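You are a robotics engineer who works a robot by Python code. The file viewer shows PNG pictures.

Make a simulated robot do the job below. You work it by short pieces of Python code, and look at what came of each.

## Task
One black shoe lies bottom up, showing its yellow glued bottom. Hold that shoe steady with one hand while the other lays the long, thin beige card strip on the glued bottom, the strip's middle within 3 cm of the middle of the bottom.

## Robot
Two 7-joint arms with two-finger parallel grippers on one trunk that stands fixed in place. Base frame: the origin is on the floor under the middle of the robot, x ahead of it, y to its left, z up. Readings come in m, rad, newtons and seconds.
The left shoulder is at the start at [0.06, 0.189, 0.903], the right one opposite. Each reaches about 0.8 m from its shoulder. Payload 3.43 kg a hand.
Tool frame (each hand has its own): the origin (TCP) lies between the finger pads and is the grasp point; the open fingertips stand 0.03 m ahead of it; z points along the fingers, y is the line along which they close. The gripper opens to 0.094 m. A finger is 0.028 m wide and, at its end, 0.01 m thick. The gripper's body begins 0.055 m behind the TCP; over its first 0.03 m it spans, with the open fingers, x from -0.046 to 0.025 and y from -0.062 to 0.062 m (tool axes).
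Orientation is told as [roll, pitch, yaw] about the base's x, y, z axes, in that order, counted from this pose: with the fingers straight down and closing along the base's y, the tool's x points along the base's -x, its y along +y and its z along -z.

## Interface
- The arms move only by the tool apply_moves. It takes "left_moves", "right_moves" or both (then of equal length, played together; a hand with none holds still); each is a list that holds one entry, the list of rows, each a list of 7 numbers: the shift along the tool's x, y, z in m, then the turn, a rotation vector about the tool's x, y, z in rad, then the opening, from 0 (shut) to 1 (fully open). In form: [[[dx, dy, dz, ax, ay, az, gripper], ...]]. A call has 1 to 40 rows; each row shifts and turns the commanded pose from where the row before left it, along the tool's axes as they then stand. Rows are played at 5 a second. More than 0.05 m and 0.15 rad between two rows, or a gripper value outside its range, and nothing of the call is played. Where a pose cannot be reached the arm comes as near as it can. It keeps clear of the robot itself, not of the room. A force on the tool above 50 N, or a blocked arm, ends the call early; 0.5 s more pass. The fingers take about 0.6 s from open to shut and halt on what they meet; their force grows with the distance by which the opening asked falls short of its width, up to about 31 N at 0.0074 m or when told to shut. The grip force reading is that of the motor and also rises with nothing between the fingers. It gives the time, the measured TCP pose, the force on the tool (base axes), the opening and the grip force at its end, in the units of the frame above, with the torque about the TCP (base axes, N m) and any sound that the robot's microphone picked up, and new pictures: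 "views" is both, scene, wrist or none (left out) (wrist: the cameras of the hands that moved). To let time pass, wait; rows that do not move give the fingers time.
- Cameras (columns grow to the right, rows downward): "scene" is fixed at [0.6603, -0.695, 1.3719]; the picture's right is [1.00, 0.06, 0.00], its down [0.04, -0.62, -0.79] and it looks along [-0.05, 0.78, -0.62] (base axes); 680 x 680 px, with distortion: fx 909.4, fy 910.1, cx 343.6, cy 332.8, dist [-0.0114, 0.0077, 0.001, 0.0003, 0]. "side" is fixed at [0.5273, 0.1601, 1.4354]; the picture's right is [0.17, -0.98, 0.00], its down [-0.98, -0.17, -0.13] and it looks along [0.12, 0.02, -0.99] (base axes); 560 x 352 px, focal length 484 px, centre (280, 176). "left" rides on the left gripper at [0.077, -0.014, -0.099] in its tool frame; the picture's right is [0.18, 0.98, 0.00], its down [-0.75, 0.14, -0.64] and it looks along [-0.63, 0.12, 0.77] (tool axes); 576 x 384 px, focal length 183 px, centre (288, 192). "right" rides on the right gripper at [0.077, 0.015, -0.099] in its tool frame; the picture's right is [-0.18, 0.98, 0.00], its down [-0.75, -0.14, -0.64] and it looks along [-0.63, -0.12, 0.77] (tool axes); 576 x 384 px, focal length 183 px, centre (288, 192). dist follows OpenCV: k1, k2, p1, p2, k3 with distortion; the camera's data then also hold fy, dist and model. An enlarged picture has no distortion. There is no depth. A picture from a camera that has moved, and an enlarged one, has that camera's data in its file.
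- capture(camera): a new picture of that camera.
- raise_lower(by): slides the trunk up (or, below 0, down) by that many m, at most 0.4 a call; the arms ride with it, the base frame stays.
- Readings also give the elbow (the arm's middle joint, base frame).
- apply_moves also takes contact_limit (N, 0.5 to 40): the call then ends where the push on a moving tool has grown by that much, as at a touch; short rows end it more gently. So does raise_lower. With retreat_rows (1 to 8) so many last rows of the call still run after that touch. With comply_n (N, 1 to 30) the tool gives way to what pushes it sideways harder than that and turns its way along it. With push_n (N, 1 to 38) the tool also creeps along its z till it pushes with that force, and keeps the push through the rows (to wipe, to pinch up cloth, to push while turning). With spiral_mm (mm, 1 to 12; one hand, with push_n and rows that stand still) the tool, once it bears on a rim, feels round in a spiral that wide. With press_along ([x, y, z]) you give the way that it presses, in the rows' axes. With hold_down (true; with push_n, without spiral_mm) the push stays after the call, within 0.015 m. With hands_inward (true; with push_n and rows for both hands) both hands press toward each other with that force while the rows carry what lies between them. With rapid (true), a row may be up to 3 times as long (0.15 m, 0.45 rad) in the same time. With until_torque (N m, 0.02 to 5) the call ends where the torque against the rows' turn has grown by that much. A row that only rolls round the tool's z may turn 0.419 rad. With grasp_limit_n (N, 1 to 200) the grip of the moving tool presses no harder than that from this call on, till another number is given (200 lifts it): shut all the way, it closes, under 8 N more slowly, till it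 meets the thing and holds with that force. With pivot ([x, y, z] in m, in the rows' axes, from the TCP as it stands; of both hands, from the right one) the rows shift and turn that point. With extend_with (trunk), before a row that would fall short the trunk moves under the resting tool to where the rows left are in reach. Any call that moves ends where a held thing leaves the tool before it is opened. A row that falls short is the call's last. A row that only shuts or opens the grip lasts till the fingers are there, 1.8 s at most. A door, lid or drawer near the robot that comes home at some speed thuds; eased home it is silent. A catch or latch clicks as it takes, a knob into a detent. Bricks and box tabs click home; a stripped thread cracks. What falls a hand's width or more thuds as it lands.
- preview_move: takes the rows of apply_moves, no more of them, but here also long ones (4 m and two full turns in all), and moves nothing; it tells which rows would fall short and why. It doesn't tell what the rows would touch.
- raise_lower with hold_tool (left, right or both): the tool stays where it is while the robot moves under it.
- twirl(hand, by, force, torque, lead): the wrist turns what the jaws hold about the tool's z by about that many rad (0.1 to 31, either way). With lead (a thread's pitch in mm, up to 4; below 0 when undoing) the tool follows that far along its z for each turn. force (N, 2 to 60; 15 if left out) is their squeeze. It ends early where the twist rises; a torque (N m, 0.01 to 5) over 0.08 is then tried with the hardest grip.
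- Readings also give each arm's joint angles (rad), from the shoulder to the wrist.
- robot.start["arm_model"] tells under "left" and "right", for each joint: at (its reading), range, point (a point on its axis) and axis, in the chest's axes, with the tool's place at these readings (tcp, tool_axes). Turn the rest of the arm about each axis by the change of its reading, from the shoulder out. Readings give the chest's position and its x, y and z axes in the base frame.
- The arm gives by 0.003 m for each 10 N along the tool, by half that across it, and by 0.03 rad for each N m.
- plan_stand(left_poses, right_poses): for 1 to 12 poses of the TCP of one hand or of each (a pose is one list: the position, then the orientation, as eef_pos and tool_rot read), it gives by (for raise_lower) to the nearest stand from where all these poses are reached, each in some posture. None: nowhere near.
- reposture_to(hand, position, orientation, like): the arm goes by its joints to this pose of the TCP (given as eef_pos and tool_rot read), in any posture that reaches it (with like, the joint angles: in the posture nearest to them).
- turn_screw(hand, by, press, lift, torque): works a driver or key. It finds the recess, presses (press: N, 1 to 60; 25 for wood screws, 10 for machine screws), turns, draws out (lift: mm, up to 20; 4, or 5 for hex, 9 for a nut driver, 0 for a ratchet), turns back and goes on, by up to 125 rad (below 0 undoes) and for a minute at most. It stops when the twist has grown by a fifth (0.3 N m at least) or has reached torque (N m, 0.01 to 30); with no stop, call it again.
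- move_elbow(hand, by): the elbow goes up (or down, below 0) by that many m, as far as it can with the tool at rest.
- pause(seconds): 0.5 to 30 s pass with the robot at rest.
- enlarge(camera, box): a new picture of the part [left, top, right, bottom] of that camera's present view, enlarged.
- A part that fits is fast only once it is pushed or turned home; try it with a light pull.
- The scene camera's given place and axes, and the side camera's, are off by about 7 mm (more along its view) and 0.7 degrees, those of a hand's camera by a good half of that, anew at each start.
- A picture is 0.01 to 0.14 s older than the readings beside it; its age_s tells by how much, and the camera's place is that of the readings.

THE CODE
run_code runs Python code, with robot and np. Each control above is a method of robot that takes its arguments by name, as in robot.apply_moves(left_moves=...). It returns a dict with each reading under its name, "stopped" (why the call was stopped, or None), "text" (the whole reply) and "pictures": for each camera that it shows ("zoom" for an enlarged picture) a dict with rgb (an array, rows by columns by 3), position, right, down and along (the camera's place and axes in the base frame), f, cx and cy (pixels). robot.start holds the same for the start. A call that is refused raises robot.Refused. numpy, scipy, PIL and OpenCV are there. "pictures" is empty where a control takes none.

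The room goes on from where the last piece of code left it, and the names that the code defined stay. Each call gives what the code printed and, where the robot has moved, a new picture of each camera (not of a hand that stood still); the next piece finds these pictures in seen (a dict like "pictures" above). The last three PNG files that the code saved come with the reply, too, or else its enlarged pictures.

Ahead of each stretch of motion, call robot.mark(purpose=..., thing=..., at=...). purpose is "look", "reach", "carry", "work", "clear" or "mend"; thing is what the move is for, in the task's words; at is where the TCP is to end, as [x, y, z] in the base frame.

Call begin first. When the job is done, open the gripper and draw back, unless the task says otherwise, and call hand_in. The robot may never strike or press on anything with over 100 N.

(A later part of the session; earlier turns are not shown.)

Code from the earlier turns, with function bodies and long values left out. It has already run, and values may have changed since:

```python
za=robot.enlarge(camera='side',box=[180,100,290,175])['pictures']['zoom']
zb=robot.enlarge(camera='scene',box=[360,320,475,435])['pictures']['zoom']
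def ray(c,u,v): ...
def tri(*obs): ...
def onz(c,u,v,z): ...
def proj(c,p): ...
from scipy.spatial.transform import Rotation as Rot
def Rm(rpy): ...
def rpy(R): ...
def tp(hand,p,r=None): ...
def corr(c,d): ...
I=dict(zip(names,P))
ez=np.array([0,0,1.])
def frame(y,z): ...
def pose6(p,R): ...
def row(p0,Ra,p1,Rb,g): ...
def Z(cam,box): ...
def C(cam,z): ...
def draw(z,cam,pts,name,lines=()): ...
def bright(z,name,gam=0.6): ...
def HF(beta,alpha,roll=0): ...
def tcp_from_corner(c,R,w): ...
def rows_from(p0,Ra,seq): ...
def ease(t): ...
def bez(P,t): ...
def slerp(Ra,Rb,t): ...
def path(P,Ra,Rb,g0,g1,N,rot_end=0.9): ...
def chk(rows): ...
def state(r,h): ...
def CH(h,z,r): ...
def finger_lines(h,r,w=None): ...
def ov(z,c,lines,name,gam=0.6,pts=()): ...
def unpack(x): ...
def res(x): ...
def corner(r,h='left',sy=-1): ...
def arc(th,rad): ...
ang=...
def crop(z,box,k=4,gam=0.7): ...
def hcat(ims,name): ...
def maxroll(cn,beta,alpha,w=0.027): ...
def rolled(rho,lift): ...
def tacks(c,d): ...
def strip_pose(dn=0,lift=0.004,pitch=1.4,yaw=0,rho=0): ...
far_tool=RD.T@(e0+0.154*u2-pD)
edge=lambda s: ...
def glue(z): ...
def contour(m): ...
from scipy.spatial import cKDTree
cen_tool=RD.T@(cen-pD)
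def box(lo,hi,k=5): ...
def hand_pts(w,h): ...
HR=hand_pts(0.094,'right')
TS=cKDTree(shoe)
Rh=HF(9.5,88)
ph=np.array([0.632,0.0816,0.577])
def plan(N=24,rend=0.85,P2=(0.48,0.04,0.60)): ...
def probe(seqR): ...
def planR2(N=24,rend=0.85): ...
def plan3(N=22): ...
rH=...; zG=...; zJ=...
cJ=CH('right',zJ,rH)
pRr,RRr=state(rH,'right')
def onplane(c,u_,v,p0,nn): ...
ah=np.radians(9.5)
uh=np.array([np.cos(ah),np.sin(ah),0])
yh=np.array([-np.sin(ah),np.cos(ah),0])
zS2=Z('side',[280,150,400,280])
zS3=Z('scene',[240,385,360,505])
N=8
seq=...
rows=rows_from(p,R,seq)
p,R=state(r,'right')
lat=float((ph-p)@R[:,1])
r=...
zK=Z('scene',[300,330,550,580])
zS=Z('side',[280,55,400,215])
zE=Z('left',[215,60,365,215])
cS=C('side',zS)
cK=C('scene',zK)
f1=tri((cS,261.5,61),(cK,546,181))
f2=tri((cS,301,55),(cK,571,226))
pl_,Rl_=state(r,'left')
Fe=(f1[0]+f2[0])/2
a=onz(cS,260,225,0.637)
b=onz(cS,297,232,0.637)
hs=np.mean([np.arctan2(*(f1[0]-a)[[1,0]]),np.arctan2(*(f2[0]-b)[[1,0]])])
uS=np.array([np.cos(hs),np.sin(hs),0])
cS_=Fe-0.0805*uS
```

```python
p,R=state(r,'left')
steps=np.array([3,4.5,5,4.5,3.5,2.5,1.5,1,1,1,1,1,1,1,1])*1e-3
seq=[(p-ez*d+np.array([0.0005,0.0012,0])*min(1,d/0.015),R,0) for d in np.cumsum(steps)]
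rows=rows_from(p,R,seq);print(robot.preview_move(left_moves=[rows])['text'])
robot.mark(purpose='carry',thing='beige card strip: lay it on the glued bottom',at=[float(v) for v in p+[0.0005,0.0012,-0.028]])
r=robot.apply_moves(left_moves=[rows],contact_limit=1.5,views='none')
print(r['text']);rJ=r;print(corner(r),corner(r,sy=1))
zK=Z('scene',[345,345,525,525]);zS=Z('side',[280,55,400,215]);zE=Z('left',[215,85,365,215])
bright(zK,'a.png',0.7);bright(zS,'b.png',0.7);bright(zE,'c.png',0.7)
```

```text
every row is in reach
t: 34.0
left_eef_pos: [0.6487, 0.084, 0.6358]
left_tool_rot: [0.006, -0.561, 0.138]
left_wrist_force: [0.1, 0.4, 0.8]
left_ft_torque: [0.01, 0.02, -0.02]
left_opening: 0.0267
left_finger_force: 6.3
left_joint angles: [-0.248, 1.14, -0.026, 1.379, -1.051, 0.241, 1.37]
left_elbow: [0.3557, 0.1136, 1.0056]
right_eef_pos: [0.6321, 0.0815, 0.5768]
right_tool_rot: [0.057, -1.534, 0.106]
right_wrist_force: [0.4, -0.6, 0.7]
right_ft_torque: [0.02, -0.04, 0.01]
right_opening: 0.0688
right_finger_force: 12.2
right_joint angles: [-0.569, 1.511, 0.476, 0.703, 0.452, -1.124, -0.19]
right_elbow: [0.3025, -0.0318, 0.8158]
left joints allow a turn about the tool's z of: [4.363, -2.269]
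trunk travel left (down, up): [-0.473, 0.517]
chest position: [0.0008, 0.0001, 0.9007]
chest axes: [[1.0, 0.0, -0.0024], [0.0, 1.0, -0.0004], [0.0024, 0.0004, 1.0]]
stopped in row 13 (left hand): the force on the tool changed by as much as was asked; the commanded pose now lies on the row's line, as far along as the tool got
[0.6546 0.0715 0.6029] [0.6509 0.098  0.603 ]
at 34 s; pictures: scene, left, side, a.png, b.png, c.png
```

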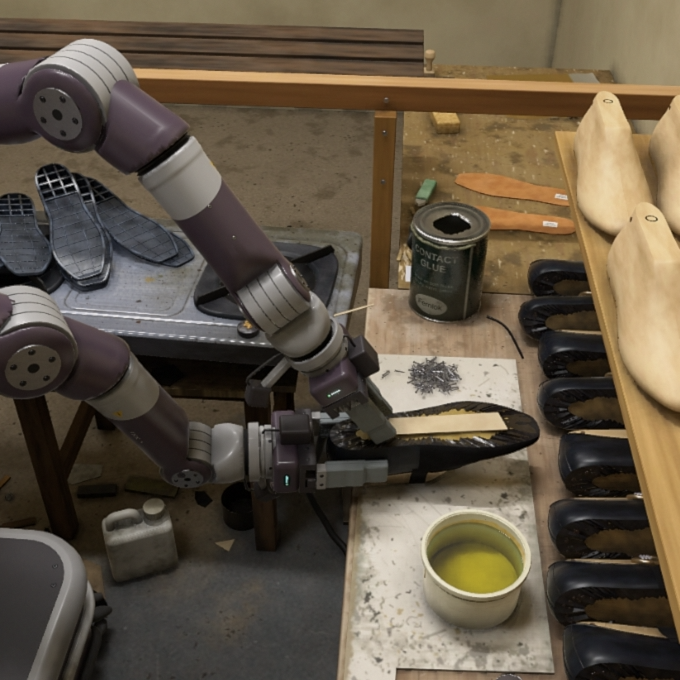

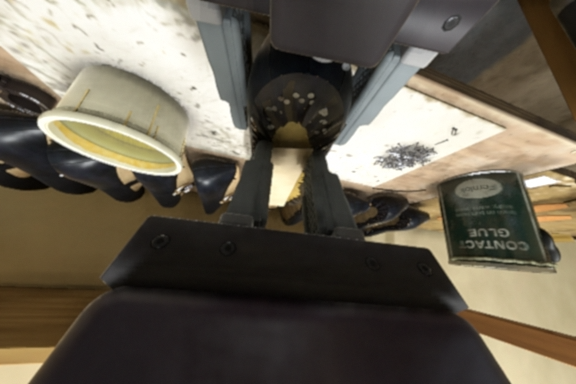

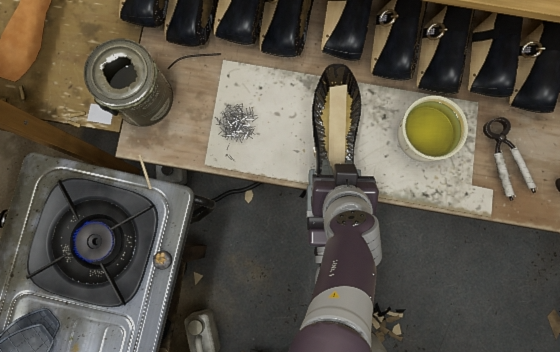

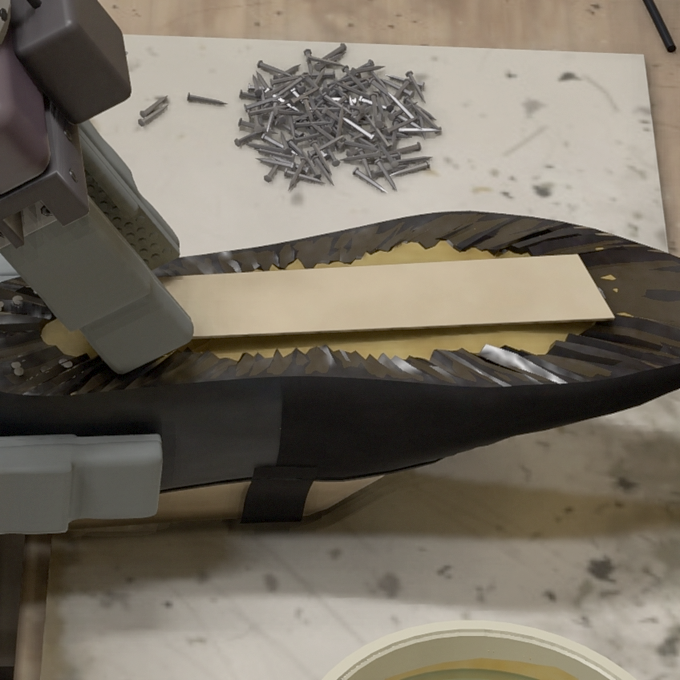

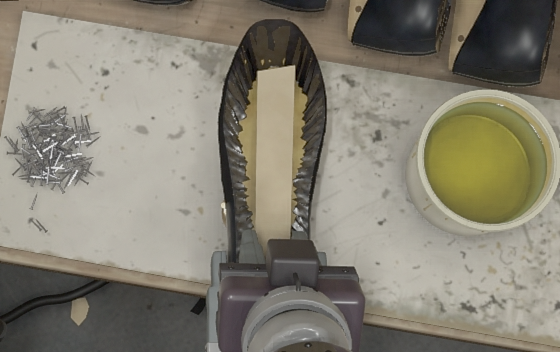

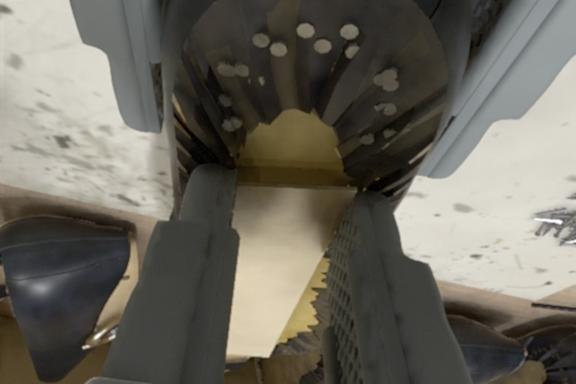

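```python
p,R=state(r,'left');cm=(corner(r)+corner(r,sy=1))/2
Q=Rot.from_rotvec(np.radians(1.0)*R[:,1]).as_matrix()
p2=cm+Q@(p-cm)+[0,0,0.0002];R2=Q@R
print('far end drop',(p2+R2@far_tool-(p+R@far_tool)))
seq=[(p2,R2,0),(p2,R2,0),(p2,R2,0.034/0.094),(p2,R2,0.040/0.094),(p2,R2,0.040/0.094)]
robot.mark(purpose='carry',thing='beige card strip: set it down on the glued bottom',at=[float(v) for v in p2])
r=robot.apply_moves(left_moves=[rows_from(p,R,seq)],views='none')
print(r['text']);rK=r
zK=Z('scene',[345,345,525,525]);zS=Z('side',[280,55,400,215]);zE=Z('left',[215,85,365,215])
bright(zK,'a.png',0.7);bright(zS,'b.png',0.7);bright(zE,'c.png',0.7)
```

```text
far end drop [ 0.0001  0.     -0.0025]
t: 35.3
left_eef_pos: [0.6481, 0.0833, 0.6349]
left_tool_rot: [0.006, -0.54, 0.139]
left_wrist_force: [-0.5, -0.6, 0.4]
left_mean force: [-0.06, 0.05, 0.36]
left_ft_torque: [-0.02, 0.01, -0.03]
left_opening: 0.0399
left_finger_force: 0.4
left_joint angles: [-0.246, 1.164, -0.068, 1.379, -0.909, 0.255, 1.227]
left_elbow: [0.3519, 0.1163, 1.0054]
right_eef_pos: [0.6321, 0.0815, 0.5768]
right_tool_rot: [0.02, -1.534, 0.141]
right_wrist_force: [0.3, 0.5, 1.8]
right_mean force: [0.28, -0.51, 0.56]
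right_ft_torque: [-0.04, -0.03, 0.01]
right_opening: 0.0688
right_finger_force: 11.6
right_joint angles: [-0.569, 1.511, 0.476, 0.703, 0.454, -1.124, -0.192]
right_elbow: [0.3025, -0.0318, 0.8158]
left joints allow a turn about the tool's z of: [4.189, -2.269]
trunk travel left (down, up): [-0.473, 0.517]
chest position: [0.0008, 0.0001, 0.9007]
chest axes: [[1.0, 0.0, -0.0025], [0.0, 1.0, -0.0004], [0.0025, 0.0004, 1.0]]
at 35 s; pictures: scene, left, side, a.png, b.png, c.png
```

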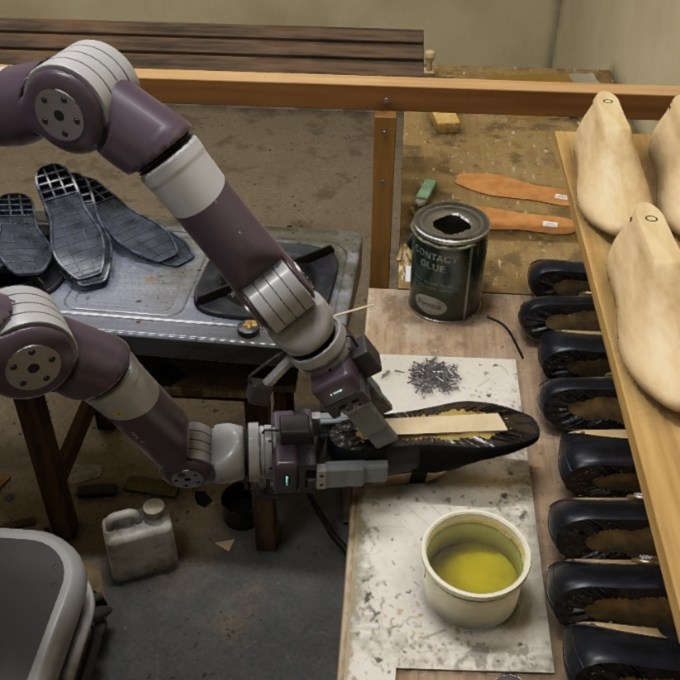

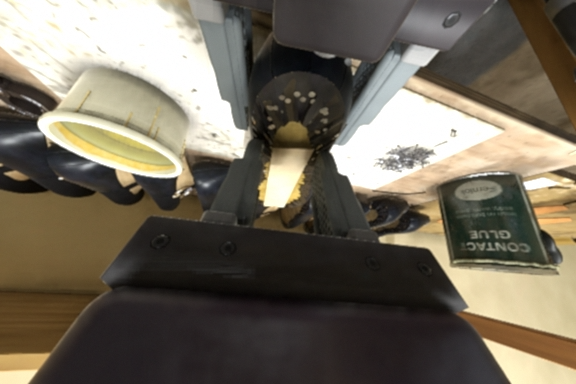

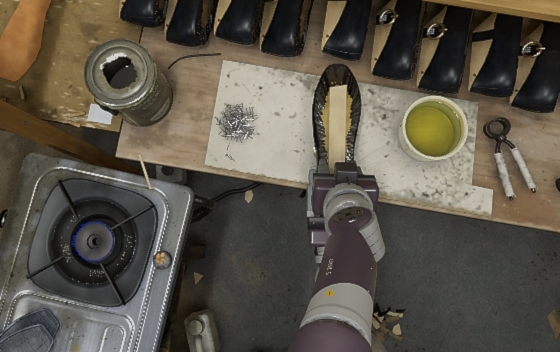

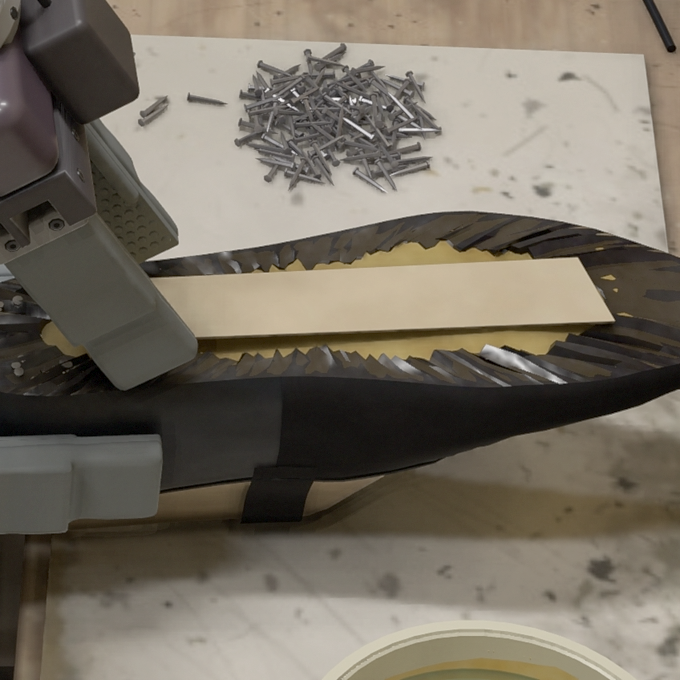

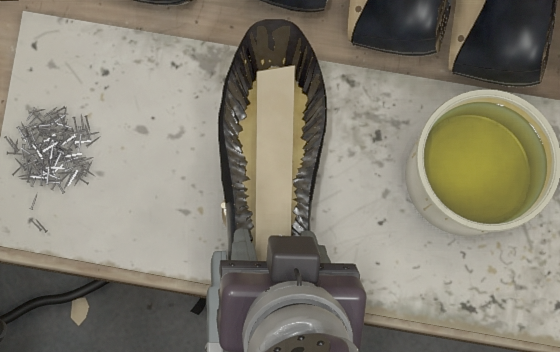

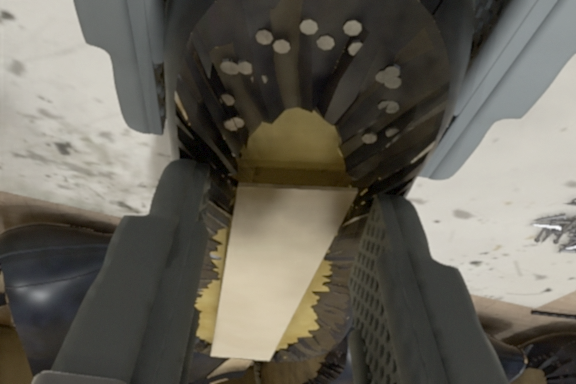

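```python
cS=C('side',zS);cK=C('scene',zK);cE=CH('left',zE,rK)
f1=tri((cS,257.5,71),(cK,578,257));f2=tri((cS,294,65.5),(cK,613,322));print(f1,f2)
print('with the hand camera',tri((cS,257.5,71),(cK,578,257),(cE,270,361)),tri((cS,294,65.5),(cK,613,322),(cE,211,356)))
def at_dist(c,uv,p0,L):
    o,d=ray(c,*uv);ts=np.linspace(0.08,0.2,1201);P=o+ts[:,None]*d;return P[np.argmin(abs(np.linalg.norm(P-p0,axis=1)-L))]
print('near corners',at_dist(cE,(358,188),f1[0],np.linalg.norm(I['P1']-I['P3'])),at_dist(cE,(238,184),f2[0],np.linalg.norm(I['P2']-I['P4'])))
print('glue heel by hand camera + earlier x',[onz(cE,296,109,z) for z in(0.600,0.602,0.604)])
zL=Z('scene',[385,385,500,500]);zM=Z('left',[245,115,341,179]);bright(zL,'a.png',0.6);bright(zM,'b.png',0.5)
```

```text
(array([0.7993, 0.1196, 0.6106]), [0.0002, 0.0002]) (array([0.8088, 0.0915, 0.6096]), [0.0004, 0.0004])
with the hand camera (array([0.7994, 0.1198, 0.6099]), [0.0005, 0.0004, 0.0003]) (array([0.8088, 0.0913, 0.6096]), [0.0005, 0.0004, 0.0003])
near corners [0.6404 0.0967 0.6084] [0.6492 0.07   0.6094]
glue heel by hand camera + earlier x [array([0.6305, 0.0775, 0.6   ]), array([0.6283, 0.0769, 0.602 ]), array([0.626 , 0.0763, 0.604 ])]
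at 35 s; pictures: a.png, b.png
```

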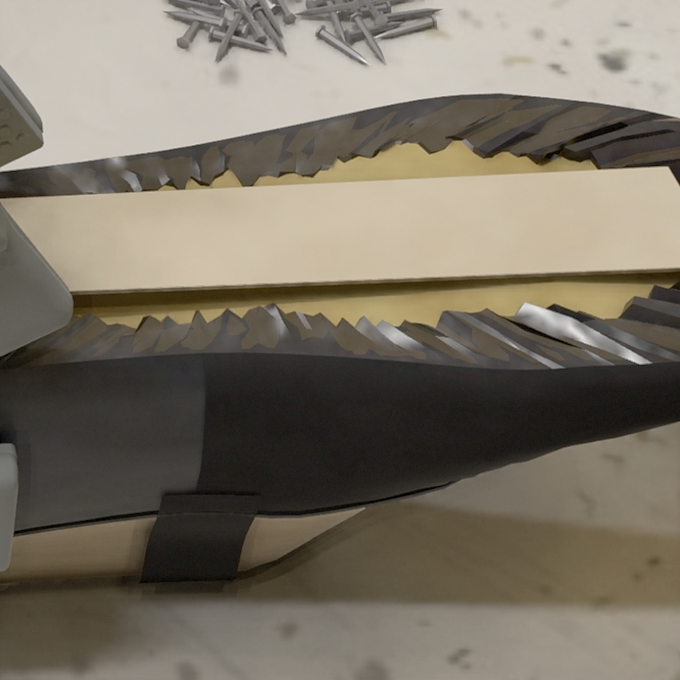

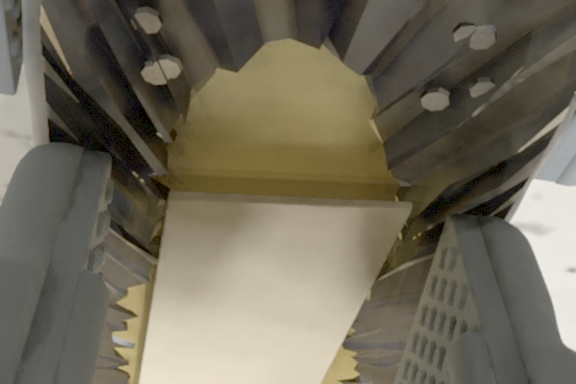

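```python
p,R=state(r,'left');uS=np.array([np.cos(np.radians(7.9)),np.sin(np.radians(7.9)),0])
c_now=(corner(r)+corner(r,sy=1))/2;print(c_now)
g0=0.040/0.094;g1=0.002/0.094
up=[(0.0,0.004,g0),(0.001,0.009,g0),(0.003,0.0125,g0),(0.007,0.014,0.6*g0),(0.011,0.0135,0.25*g0),(0.013,0.012,g1),(0.014,0.0105,g1)]
dn=[(0.014,z,g1) for z in(0.008,0.006,0.0045,0.003,0.002,0.001,0.0,-0.001,-0.002)]
seq=[(p+a*uS+b*ez,R,g) for a,b,g in up+dn]
rows=rows_from(p,R,seq);print(chk(rows),robot.preview_move(left_moves=[rows])['text'])
robot.mark(purpose='work',thing='beige card strip: press its heel end onto the glue',at=[float(v) for v in p+0.014*uS+0.001*ez])
r=robot.apply_moves(left_moves=[rows],contact_limit=3,views='none')
print(r['text']);rL=r;print(corner(r),corner(r,sy=1))
zL=Z('scene',[345,365,525,520]);zM=Z('left',[225,105,355,205]);bright(zL,'a.png',0.6);bright(zM,'b.png',0.6)
```

```text
[0.6515 0.084  0.602 ]
(16, np.float64(0.0050990195135927905), np.float64(0.0)) every row is in reach
t: 38.9
left_eef_pos: [0.6606, 0.0855, 0.6388]
left_tool_rot: [0.006, -0.539, 0.14]
left_wrist_force: [0.2, -0.2, 0.3]
left_ft_torque: [-0.03, -0.02, -0.02]
left_opening: 0.0076
left_finger_force: 0.0
left_joint angles: [-0.237, 1.208, -0.103, 1.321, -0.771, 0.284, 1.079]
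left_elbow: [0.3559, 0.1186, 0.9956]
right_eef_pos: [0.6321, 0.0815, 0.5768]
right_tool_rot: [0.02, -1.534, 0.143]
right_wrist_force: [0.8, -0.6, 1.2]
right_ft_torque: [-0.04, -0.03, -0.02]
right_opening: 0.0688
right_finger_force: 11.6
right_joint angles: [-0.569, 1.511, 0.476, 0.703, 0.454, -1.124, -0.192]
right_elbow: [0.3025, -0.0318, 0.8158]
left joints allow a turn about the tool's z of: [4.014, -2.094]
trunk travel left (down, up): [-0.473, 0.517]
chest position: [0.0008, 0.0001, 0.9007]
chest axes: [[1.0, 0.0, -0.0024], [0.0, 1.0, -0.0004], [0.0024, 0.0004, 1.0]]
stopped in row 15 (left hand): the force on the tool changed by as much as was asked; the commanded pose now lies on the row's line, as far along as the tool got
[0.6645 0.0824 0.6058] [0.6634 0.0899 0.6059]
at 39 s; pictures: scene, left, side, a.png, b.png
```

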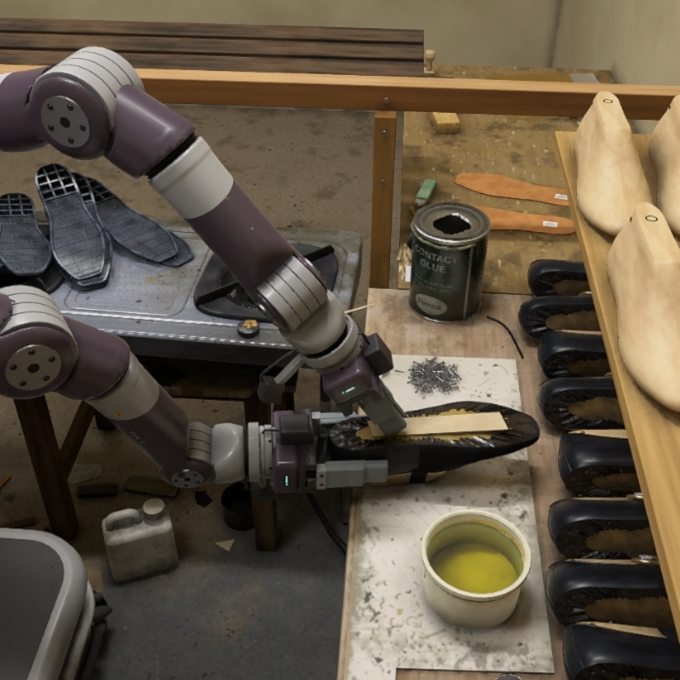

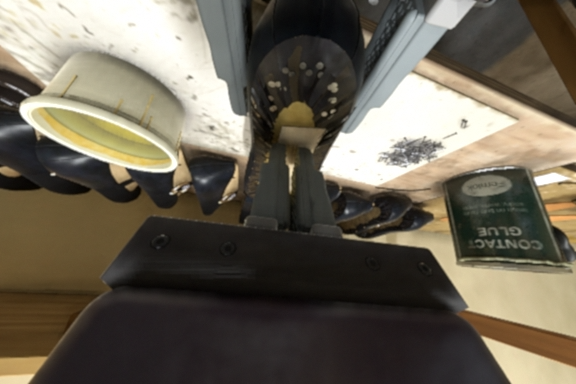

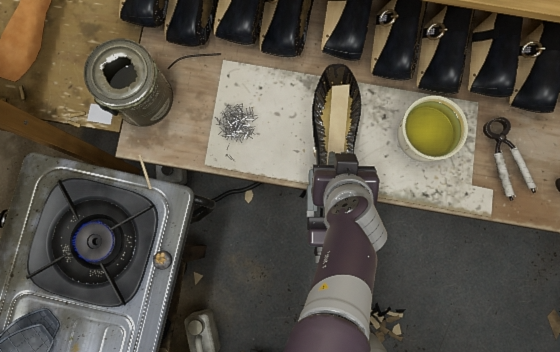

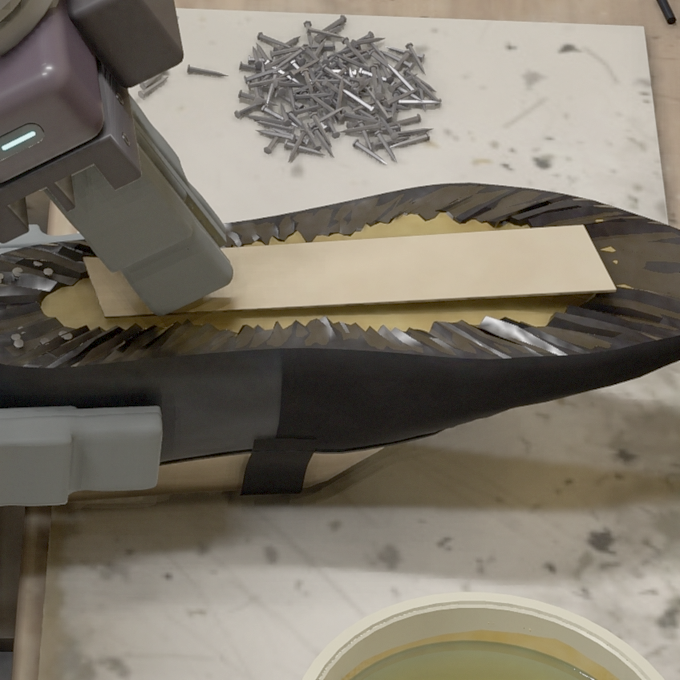

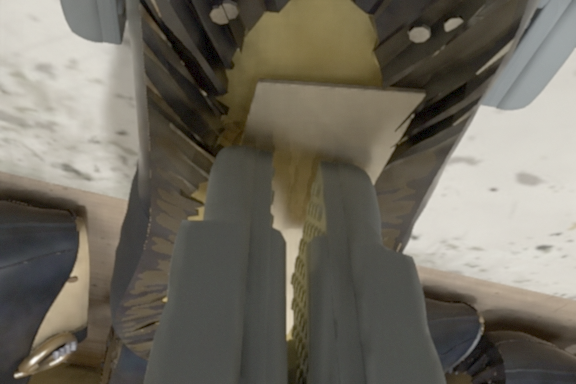

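```python
zG=Z('side',[180,100,290,175]);zI=Z('scene',[360,320,475,435])
hcat([crop(za,(175,0,405,300),3),crop(zG,(175,3,405,303),3)],'a.png')
hcat([crop(zb,(130,200,630,460),2)],'b.png');hcat([crop(zI,(122,200,622,460),2)],'c.png')
```

```text
at 39 s; pictures: a.png, b.png, c.png
```

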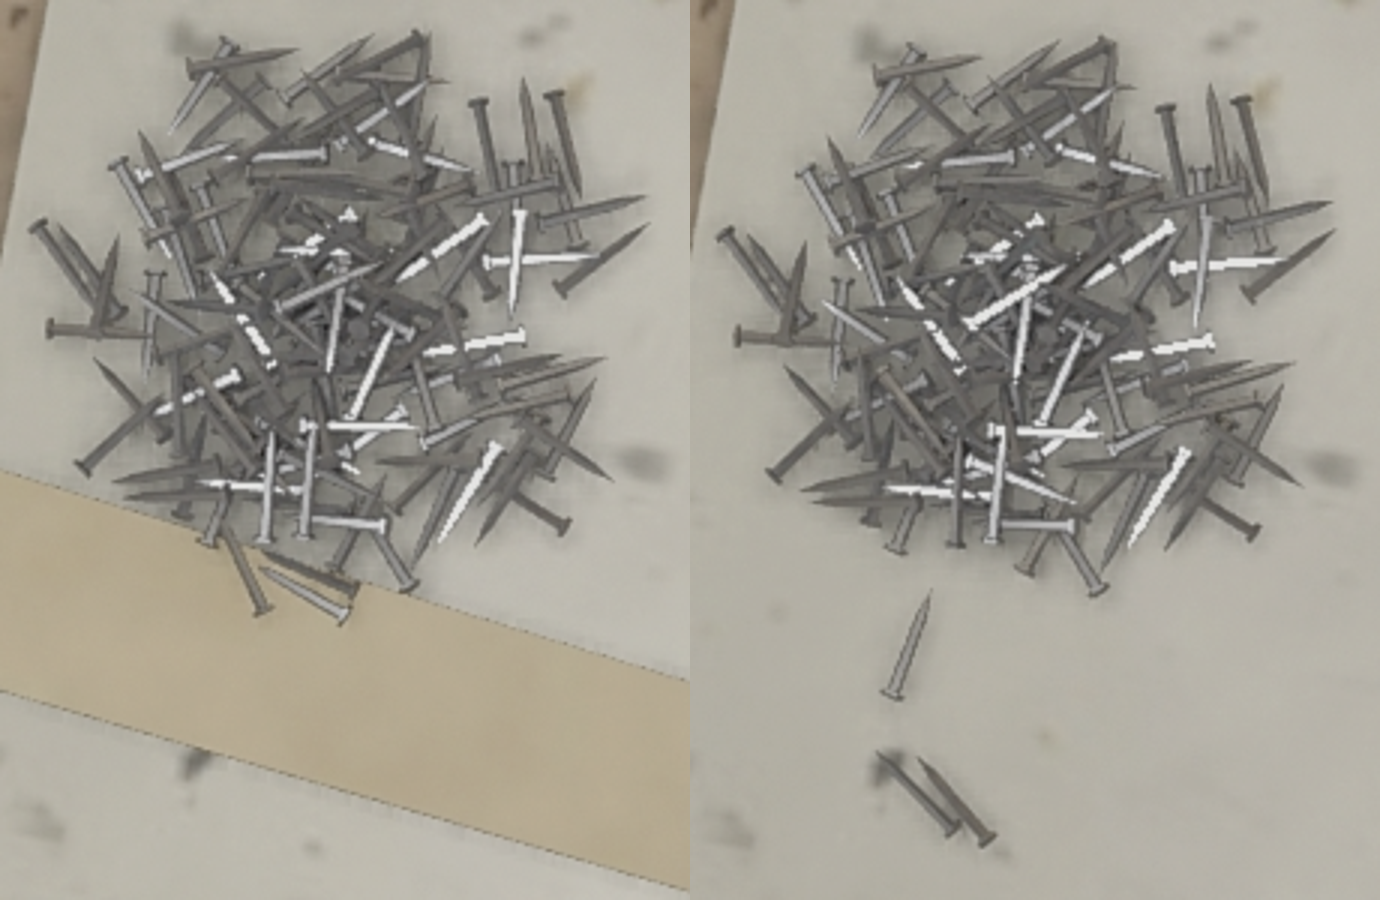

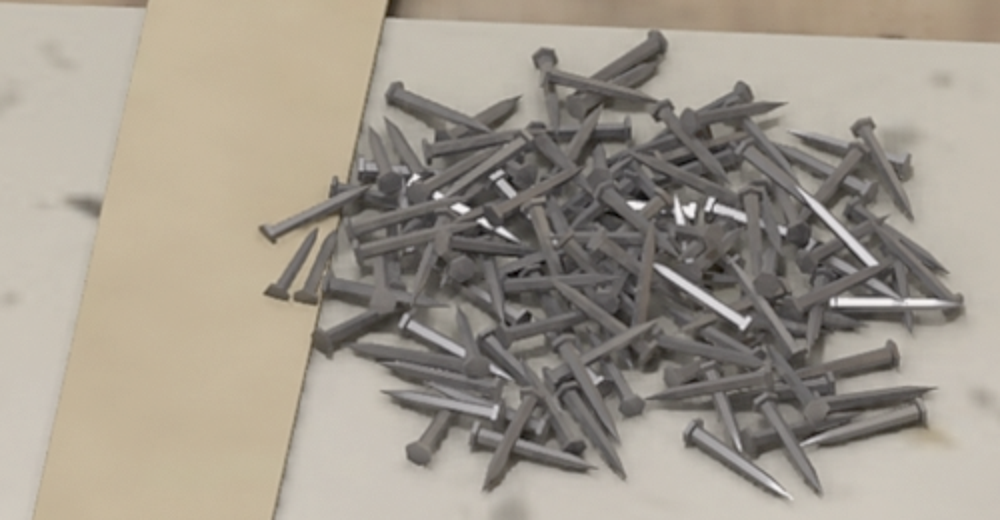

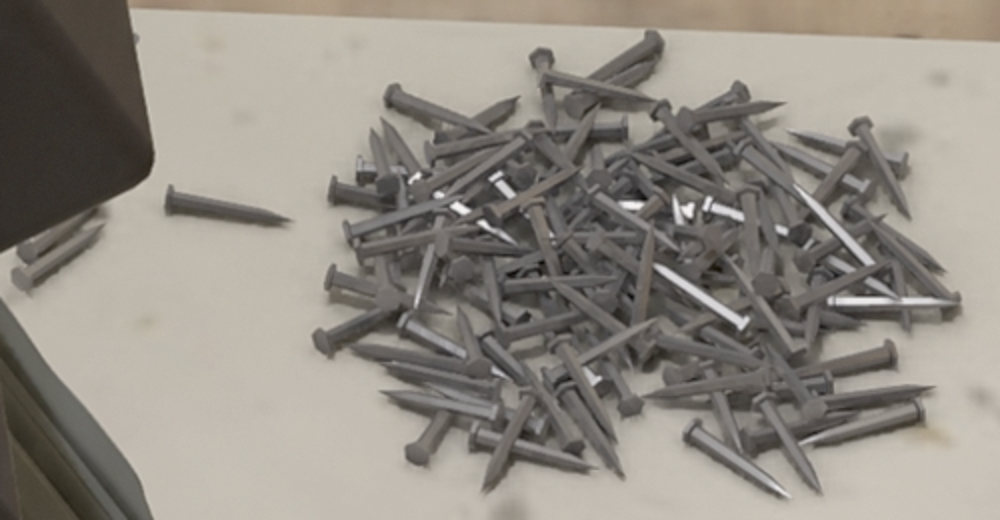

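```python
cG=C('side',zG);cI=C('scene',zI)
hA=tri((cG,243,235),(cI,207,299.5));tA=tri((cG,255.5,199),(cI,268,310));print(hA,tA,ang(hA[0],tA[0]))
headA=hA[0].copy()
BT=35;Rk=HF(BT,32,-3);fk=np.array([np.cos(np.radians(BT)),np.sin(np.radians(BT)),0]);nk=np.array([fk[1],-fk[0],0]);WK=0.080
def tcp_near(c,R,w): return np.array(c)-R@np.array([0.014,w/2,0.03])
ck=headA-0.0065*nk+0.001*fk;ck[2]=0.5245+0.009
pk=tcp_near(ck,Rk,WK)
pL,RL=state(r,'left');pR,RR=state(r,'right');gL=r['left_opening']/0.094
back=np.array([0.49,0.035,0.605]);Rb_=HF(12,70)
N=20;seqL=[];seqR=[]
for i in range(1,N+1):
    t=i/N
    seqL.append((bez([pL,pL+[0,0,0.06],pL+[0,0.08,0.06],pk+[0,0.01,0.12],pk],ease(t)),slerp(RL,Rk,ease(np.clip((t-0.15)/0.75,0,1))),gL+(WK/0.094-gL)*ease(np.clip((t-0.15)/0.6,0,1))))
    gR=0 if i<=3 else (0.85 if i==4 else 1)
    k=np.clip((i-6)/(N-6),0,1)
    seqR.append((bez([pR,pR-0.06*RR[:,2],pR-0.13*RR[:,2],back],ease(k)),slerp(RR,Rb_,ease(np.clip((k-0.4)/0.6,0,1))),gR))
rowsL=rows_from(pL,RL,seqL);rowsR=rows_from(pR,RR,seqR);print(chk(rowsL),chk(rowsR))
for i,((a,Ra,ga),(b,Rb,gb)) in enumerate(zip(seqL,seqR)):
    PL=a+hand_pts(ga*0.094,'left')@Ra.T;PR=b+HR@Rb.T
    print(i+1,a,'hands',round(cKDTree(PL).query(PR)[0].min(),3),'L-shoe',round(TS.query(PL)[0].min(),3),'R-shoe',round(TS.query(PR)[0].min(),3),'Lmin z',round(PL[:,2].min(),3))
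ex=[(pk-0.008*ez,Rk,WK/0.094),(pk-0.008*ez+0.014*nk,Rk,WK/0.094)]
print(robot.preview_move(left_moves=[rows_from(pL,RL,seqL+ex)],right_moves=[rows_from(pR,RR,seqR+[seqR[-1]]*2)])['text'])
PL=ex[1][0]+hand_pts(WK,'left')@Rk.T;print('at the end of the nudge: shoe',TS.query(PL)[0].min(),'right',cKDTree(PL).query(back+HR@Rb_.T)[0].min(),'far corner',ex[0][0]+Rk@np.array([0.014,-WK/2,0.03]))
```

```text
(array([0.6732, 0.2887, 0.5261]), [0.0002, 0.0002]) (array([0.6883, 0.2864, 0.5258]), [0.0002, 0.0002]) -8.715503208660408
(20, np.float64(0.021285914527152033), np.float64(0.04713957054314716)) (20, np.float64(0.018283495315304567), np.float64(0.05582157900539159))
1 [0.6606 0.0855 0.6405] hands 0.03 L-shoe 0.004 R-shoe 0.012 Lmin z 0.607
2 [0.6606 0.0859 0.6452] hands 0.034 L-shoe 0.008 R-shoe 0.012 Lmin z 0.612
3 [0.6606 0.0872 0.6521] hands 0.038 L-shoe 0.015 R-shoe 0.012 Lmin z 0.619
4 [0.6607 0.0904 0.6601] hands 0.043 L-shoe 0.023 R-shoe 0.012 Lmin z 0.627
5 [0.661  0.0963 0.6682] hands 0.047 L-shoe 0.031 R-shoe 0.012 Lmin z 0.635
6 [0.6616 0.1055 0.6755] hands 0.053 L-shoe 0.039 R-shoe 0.012 Lmin z 0.643
7 [0.6626 0.1182 0.6813] hands 0.059 L-shoe 0.045 R-shoe 0.012 Lmin z 0.648
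8 [0.6642 0.1341 0.685 ] hands 0.065 L-shoe 0.048 R-shoe 0.012 Lmin z 0.652
9 [0.6665 0.1527 0.6862] hands 0.076 L-shoe 0.05 R-shoe 0.013 Lmin z 0.653
10 [0.6694 0.1728 0.6843] hands 0.083 L-shoe 0.05 R-shoe 0.014 Lmin z 0.651
11 [0.6728 0.1932 0.6793] hands 0.092 L-shoe 0.052 R-shoe 0.014 Lmin z 0.645
12 [0.6764 0.2125 0.6709] hands 0.098 L-shoe 0.056 R-shoe 0.019 Lmin z 0.636
13 [0.68   0.2293 0.6594] hands 0.087 L-shoe 0.063 R-shoe 0.034 Lmin z 0.625
14 [0.6831 0.2428 0.6451] hands 0.082 L-shoe 0.071 R-shoe 0.049 Lmin z 0.61
15 [0.6856 0.2524 0.6288] hands 0.082 L-shoe 0.068 R-shoe 0.062 Lmin z 0.593
16 [0.6873 0.2582 0.6116] hands 0.086 L-shoe 0.059 R-shoe 0.073 Lmin z 0.576
17 [0.6883 0.261  0.5952] hands 0.086 L-shoe 0.054 R-shoe 0.081 Lmin z 0.559
18 [0.6888 0.2615 0.5813] hands 0.084 L-shoe 0.051 R-shoe 0.086 Lmin z 0.545
19 [0.6889 0.2612 0.5719] hands 0.083 L-shoe 0.049 R-shoe 0.089 Lmin z 0.536
20 [0.6889 0.261  0.5684] hands 0.083 L-shoe 0.048 R-shoe 0.09 Lmin z 0.533
every row is in reach
at the end of the nudge: shoe 0.033475461572760545 right 0.08194330995087404 far corner [0.7161 0.2291 0.5297]
at 39 s; pictures: scene, side
```

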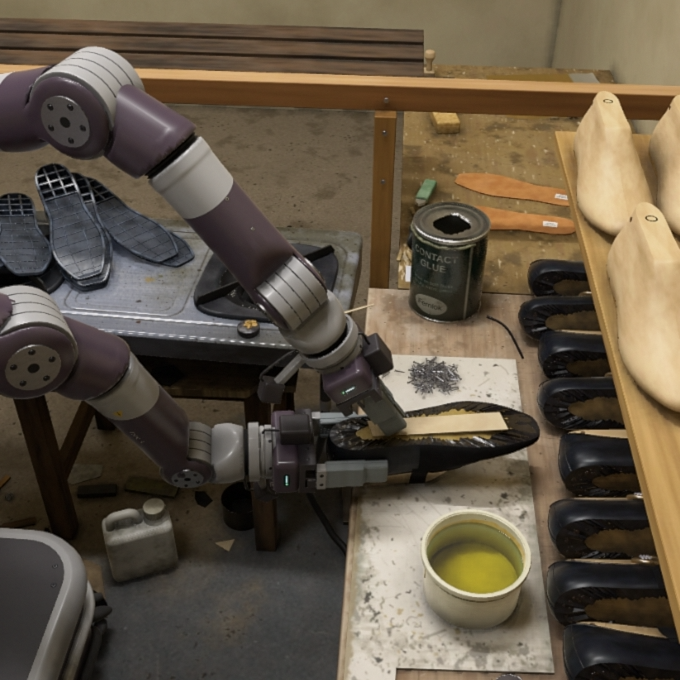

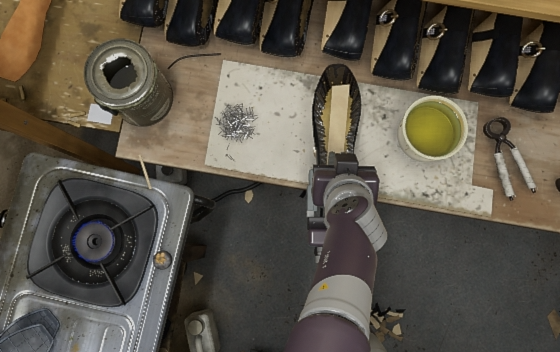

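```python
N=22;seqL=[];seqR=[]
for i in range(1,N+1):
    t=i/N
    seqL.append((bez([pL,pL+[0,0,0.06],pL+[0,0.08,0.06],pk+[0,0.01,0.12],pk],ease(t)),slerp(RL,Rk,ease(np.clip((t-0.15)/0.75,0,1))),gL+(WK/0.094-gL)*ease(np.clip((t-0.15)/0.6,0,1))))
    gR=0 if i<=4 else 1
    k=np.clip((i-8)/(N-8),0,1)
    seqR.append((bez([pR,pR-0.06*RR[:,2],pR-0.13*RR[:,2],back],ease(k)),slerp(RR,Rb_,ease(np.clip((k-0.4)/0.6,0,1))),gR))
rowsL=rows_from(pL,RL,seqL);rowsR=rows_from(pR,RR,seqR)
cl=min(cKDTree(a+hand_pts(ga*0.094,'left')@Ra.T).query(b+HR@Rb.T)[0].min() for (a,Ra,ga),(b,Rb,gb) in zip(seqL,seqR))
pv=robot.preview_move(left_moves=[rowsL],right_moves=[rowsR])['text'];print(cl,pv)
if 'every' in pv and cl>0.025:
    robot.mark(purpose='mend',thing='stray tack turned by the strip (the right hand lets go of the black shoe and draws back)',at=[float(v) for v in pk])
    r=robot.apply_moves(left_moves=[rowsL],right_moves=[rowsR],views='none')
    print(r['text']);rM=r;print(corner(r,sy=1),ck)
    zK=Z('scene',[325,345,545,520]);zS=Z('side',[280,55,400,215]);zE=Z('left',[290,100,410,190])
    bright(zK,'a.png',0.7);bright(zS,'b.png',0.7);bright(zE,'c.png',0.6)
```

```text
0.03027900399741394 every row is in reach
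t: 43.8
left_eef_pos: [0.6915, 0.2615, 0.5667]
left_tool_rot: [-0.062, -0.565, 0.642]
left_wrist_force: [-0.4, -0.2, 0.2]
left_ft_torque: [-0.01, -0.04, 0.01]
left_opening: 0.0799
left_finger_force: 0.1
left_joint angles: [0.033, 1.473, -0.082, 0.97, -0.785, 0.368, 1.274]
left_elbow: [0.3793, 0.1981, 0.9095]
right_eef_pos: [0.4911, 0.036, 0.6033]
right_tool_rot: [-0.015, -1.22, 0.218]
right_wrist_force: [0.1, -0.1, -0.7]
right_ft_torque: [0.01, 0.0, -0.01]
right_opening: 0.0938
right_finger_force: 0.1
right_joint angles: [-0.654, 0.838, 0.901, 1.403, 0.45, -1.223, -0.003]
right_elbow: [0.2746, -0.0249, 0.9434]
left joints allow a turn about the tool's z of: [4.189, -1.745]
right joints allow a turn about the tool's z of: [2.967, -2.967]
trunk travel left (down, up): [-0.473, 0.517]
chest position: [0.0007, 0.0004, 0.9007]
chest axes: [[1.0, 0.0, -0.0024], [0.0, 1.0, -0.0008], [0.0024, 0.0008, 1.0]]
[0.6732 0.2953 0.5318] [0.6703 0.2946 0.5335]
at 44 s; pictures: scene, right, left, side, a.png, b.png, c.png
```

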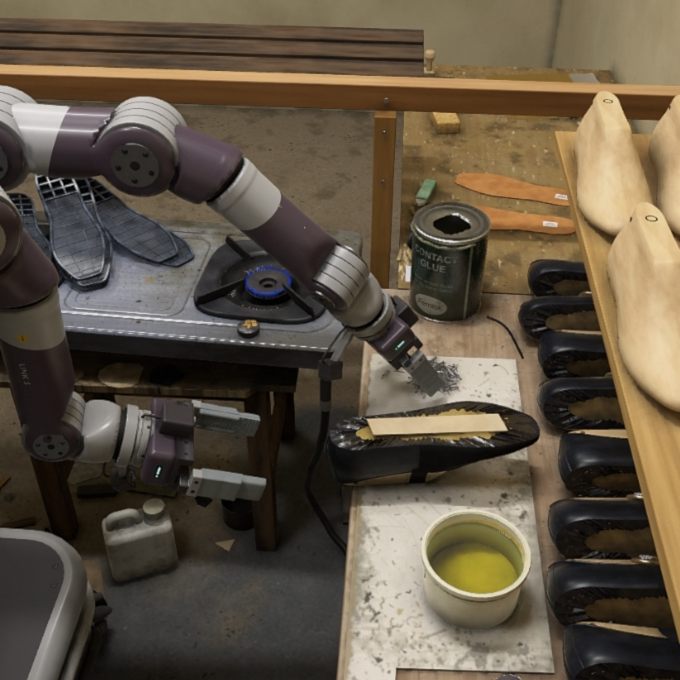

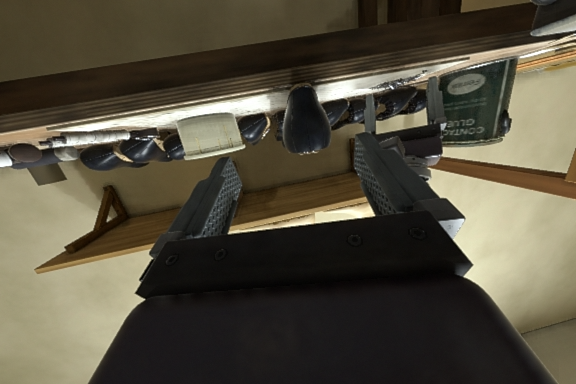

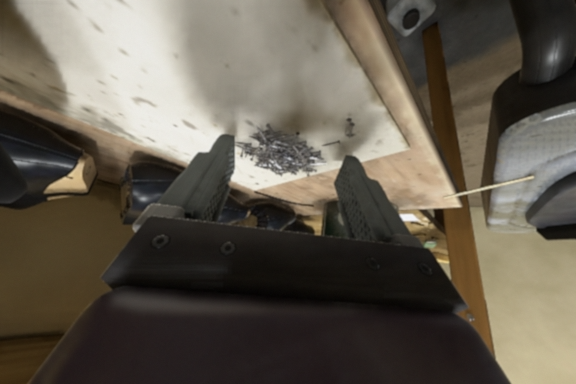

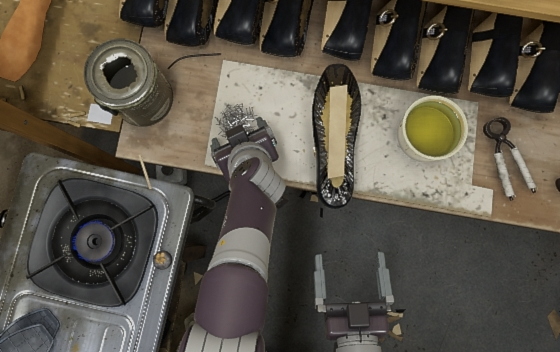

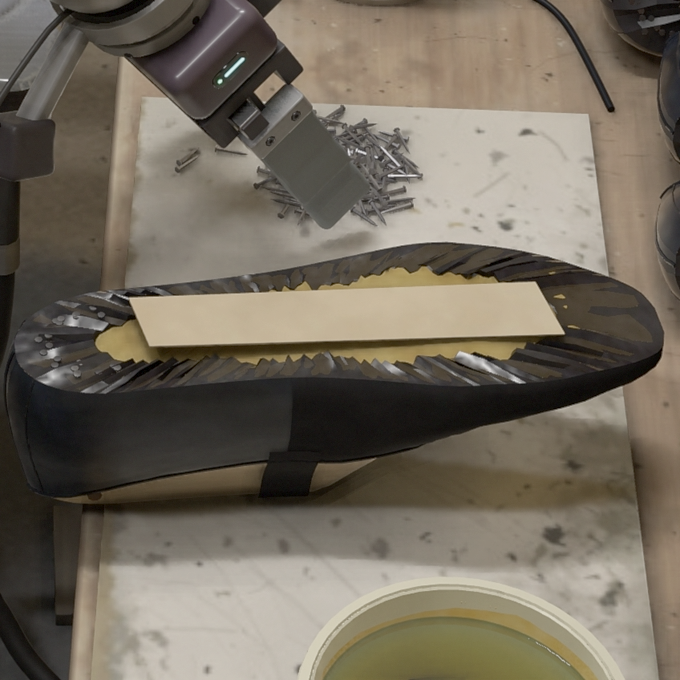

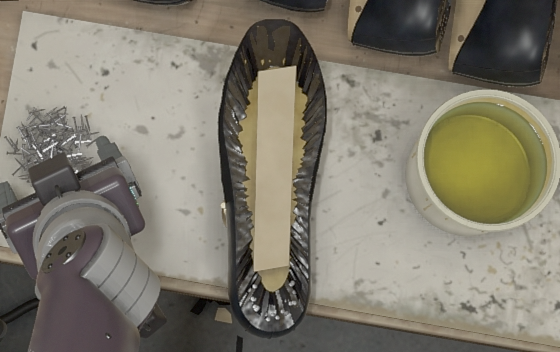

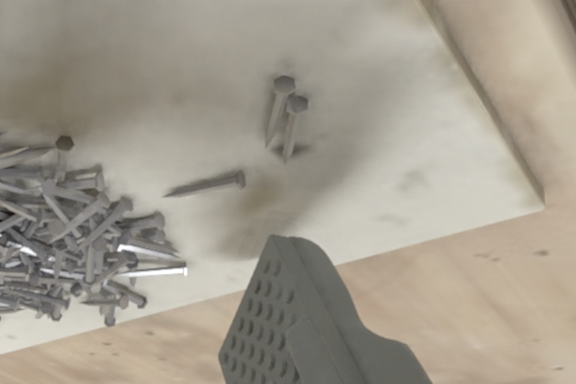

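```python
cS=C('side',zS);cK=C('scene',zK);cE=CH('left',zE,rM)
cn=[tri((cS,*a),(cK,*b)) for a,b in(((258.5,71),(534,282)),((296,66),(565,335)),((288,266),(148,346)),((253,271),(128,298)))]
for c_ in cn:print(c_)
mid_=np.mean([c_[0] for c_ in cn],0);print('strip middle',mid_,'bottom middle',(onz(cS,276,18,0.594)+onz(cS,268,338,0.585))/2)
hh=onz(cE,241,179,0.5262);tt=onz(cE,165,196,0.5255);print('head',hh,hh-headA,'tip',tt,ang(hh,tt))
p,R=state(r,'left')
vis=onplane(cE,272,235,p+0.0287*R[:,2],R[:,2]);print('seen corner',vis,R.T@(vis-p))
cc=corner(r,sy=1);print('head from corner: along',(hh-cc)@fk,'across',(hh-cc)@nk,'| by fixed cameras',(headA-cc)@fk,(headA-cc)@nk)
```

```text
(array([0.7993, 0.1187, 0.6103]), [0.0005, 0.0005])
(array([0.8089, 0.0899, 0.6099]), [0.0001, 0.0001])
(array([0.6488, 0.0717, 0.6102]), [0.0001, 0.0001])
(array([0.6401, 0.0979, 0.6101]), [0.0004, 0.0004])
strip middle [0.7243 0.0946 0.6101] bottom middle [0.7224 0.0934 0.5895]
head [0.6732 0.287  0.5262] [-0.     -0.0017  0.0001] tip [0.6878 0.2847 0.5255] -8.649756210984325
seen corner [0.6721 0.296  0.533 ] [0.0137 0.0412 0.0287]
head from corner: along -0.004758581669223326 across 0.006784448649686429 | by fixed cameras -0.0037500284530648455 0.005403629982298411
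at 44 s; pictures: none, as the robot has not moved
```

```python
p,R=state(r,'left');g=WK/0.094
q=p.copy();seq=[]
for a,z in((-0.002,0.0015),(-0.0013,0.002),(0,0.0013),(0,0.001),(0,0.001),(0,0.001),(0,0.001),(0,0.001)):
    q=q+a*fk-z*ez;seq.append((q,R,g))
for d_ in(0.002,0.003,0.0032,0.003,0.002):
    q=q+d_*nk;seq.append((q,R,g))
rows=rows_from(p,R,seq);print(robot.preview_move(left_moves=[rows])['text'])
robot.mark(purpose='mend',thing='stray tack: nudge it back to how it lay by the heap',at=[float(v) for v in q+0.003*ez])
r=robot.apply_moves(left_moves=[rows],contact_limit=1.5,retreat_rows=5,views='none')
print(r['text']);rN=r;print(corner(r,sy=1))
zE=Z('left',[290,105,410,195]);zI=Z('scene',[360,320,475,435]);bright(zE,'a.png',0.6);bright(zI,'b.png',0.7)
```

```text
every row is in reach
t: 47.2
left_eef_pos: [0.6948, 0.2513, 0.5592]
left_tool_rot: [-0.059, -0.564, 0.642]
left_wrist_force: [-1.1, 0.5, 1.6]
left_ft_torque: [0.08, 0.09, 0.02]
left_opening: 0.0804
left_finger_force: 0.8
left_joint angles: [0.012, 1.511, -0.087, 0.923, -0.777, 0.389, 1.278]
left_elbow: [0.3789, 0.1931, 0.8981]
right_eef_pos: [0.4911, 0.0361, 0.6033]
right_tool_rot: [-0.011, -1.222, 0.217]
right_wrist_force: [0.0, 0.1, -0.1]
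right_ft_torque: [0.01, 0.03, -0.04]
right_opening: 0.0938
right_finger_force: 0.0
right_joint angles: [-0.654, 0.84, 0.901, 1.401, 0.45, -1.223, -0.003]
right_elbow: [0.2746, -0.0249, 0.9434]
left joints allow a turn about the tool's z of: [4.189, -1.92]
a touch in row 9; it went on from row 10
trunk travel left (down, up): [-0.473, 0.517]
chest position: [0.0004, 0.0004, 0.9008]
chest axes: [[1.0, 0.0, -0.002], [0.0, 1.0, -0.0008], [0.002, 0.0008, 1.0]]
[0.6762 0.2853 0.5244]
at 47 s; pictures: scene, left, side, a.png, b.png
```

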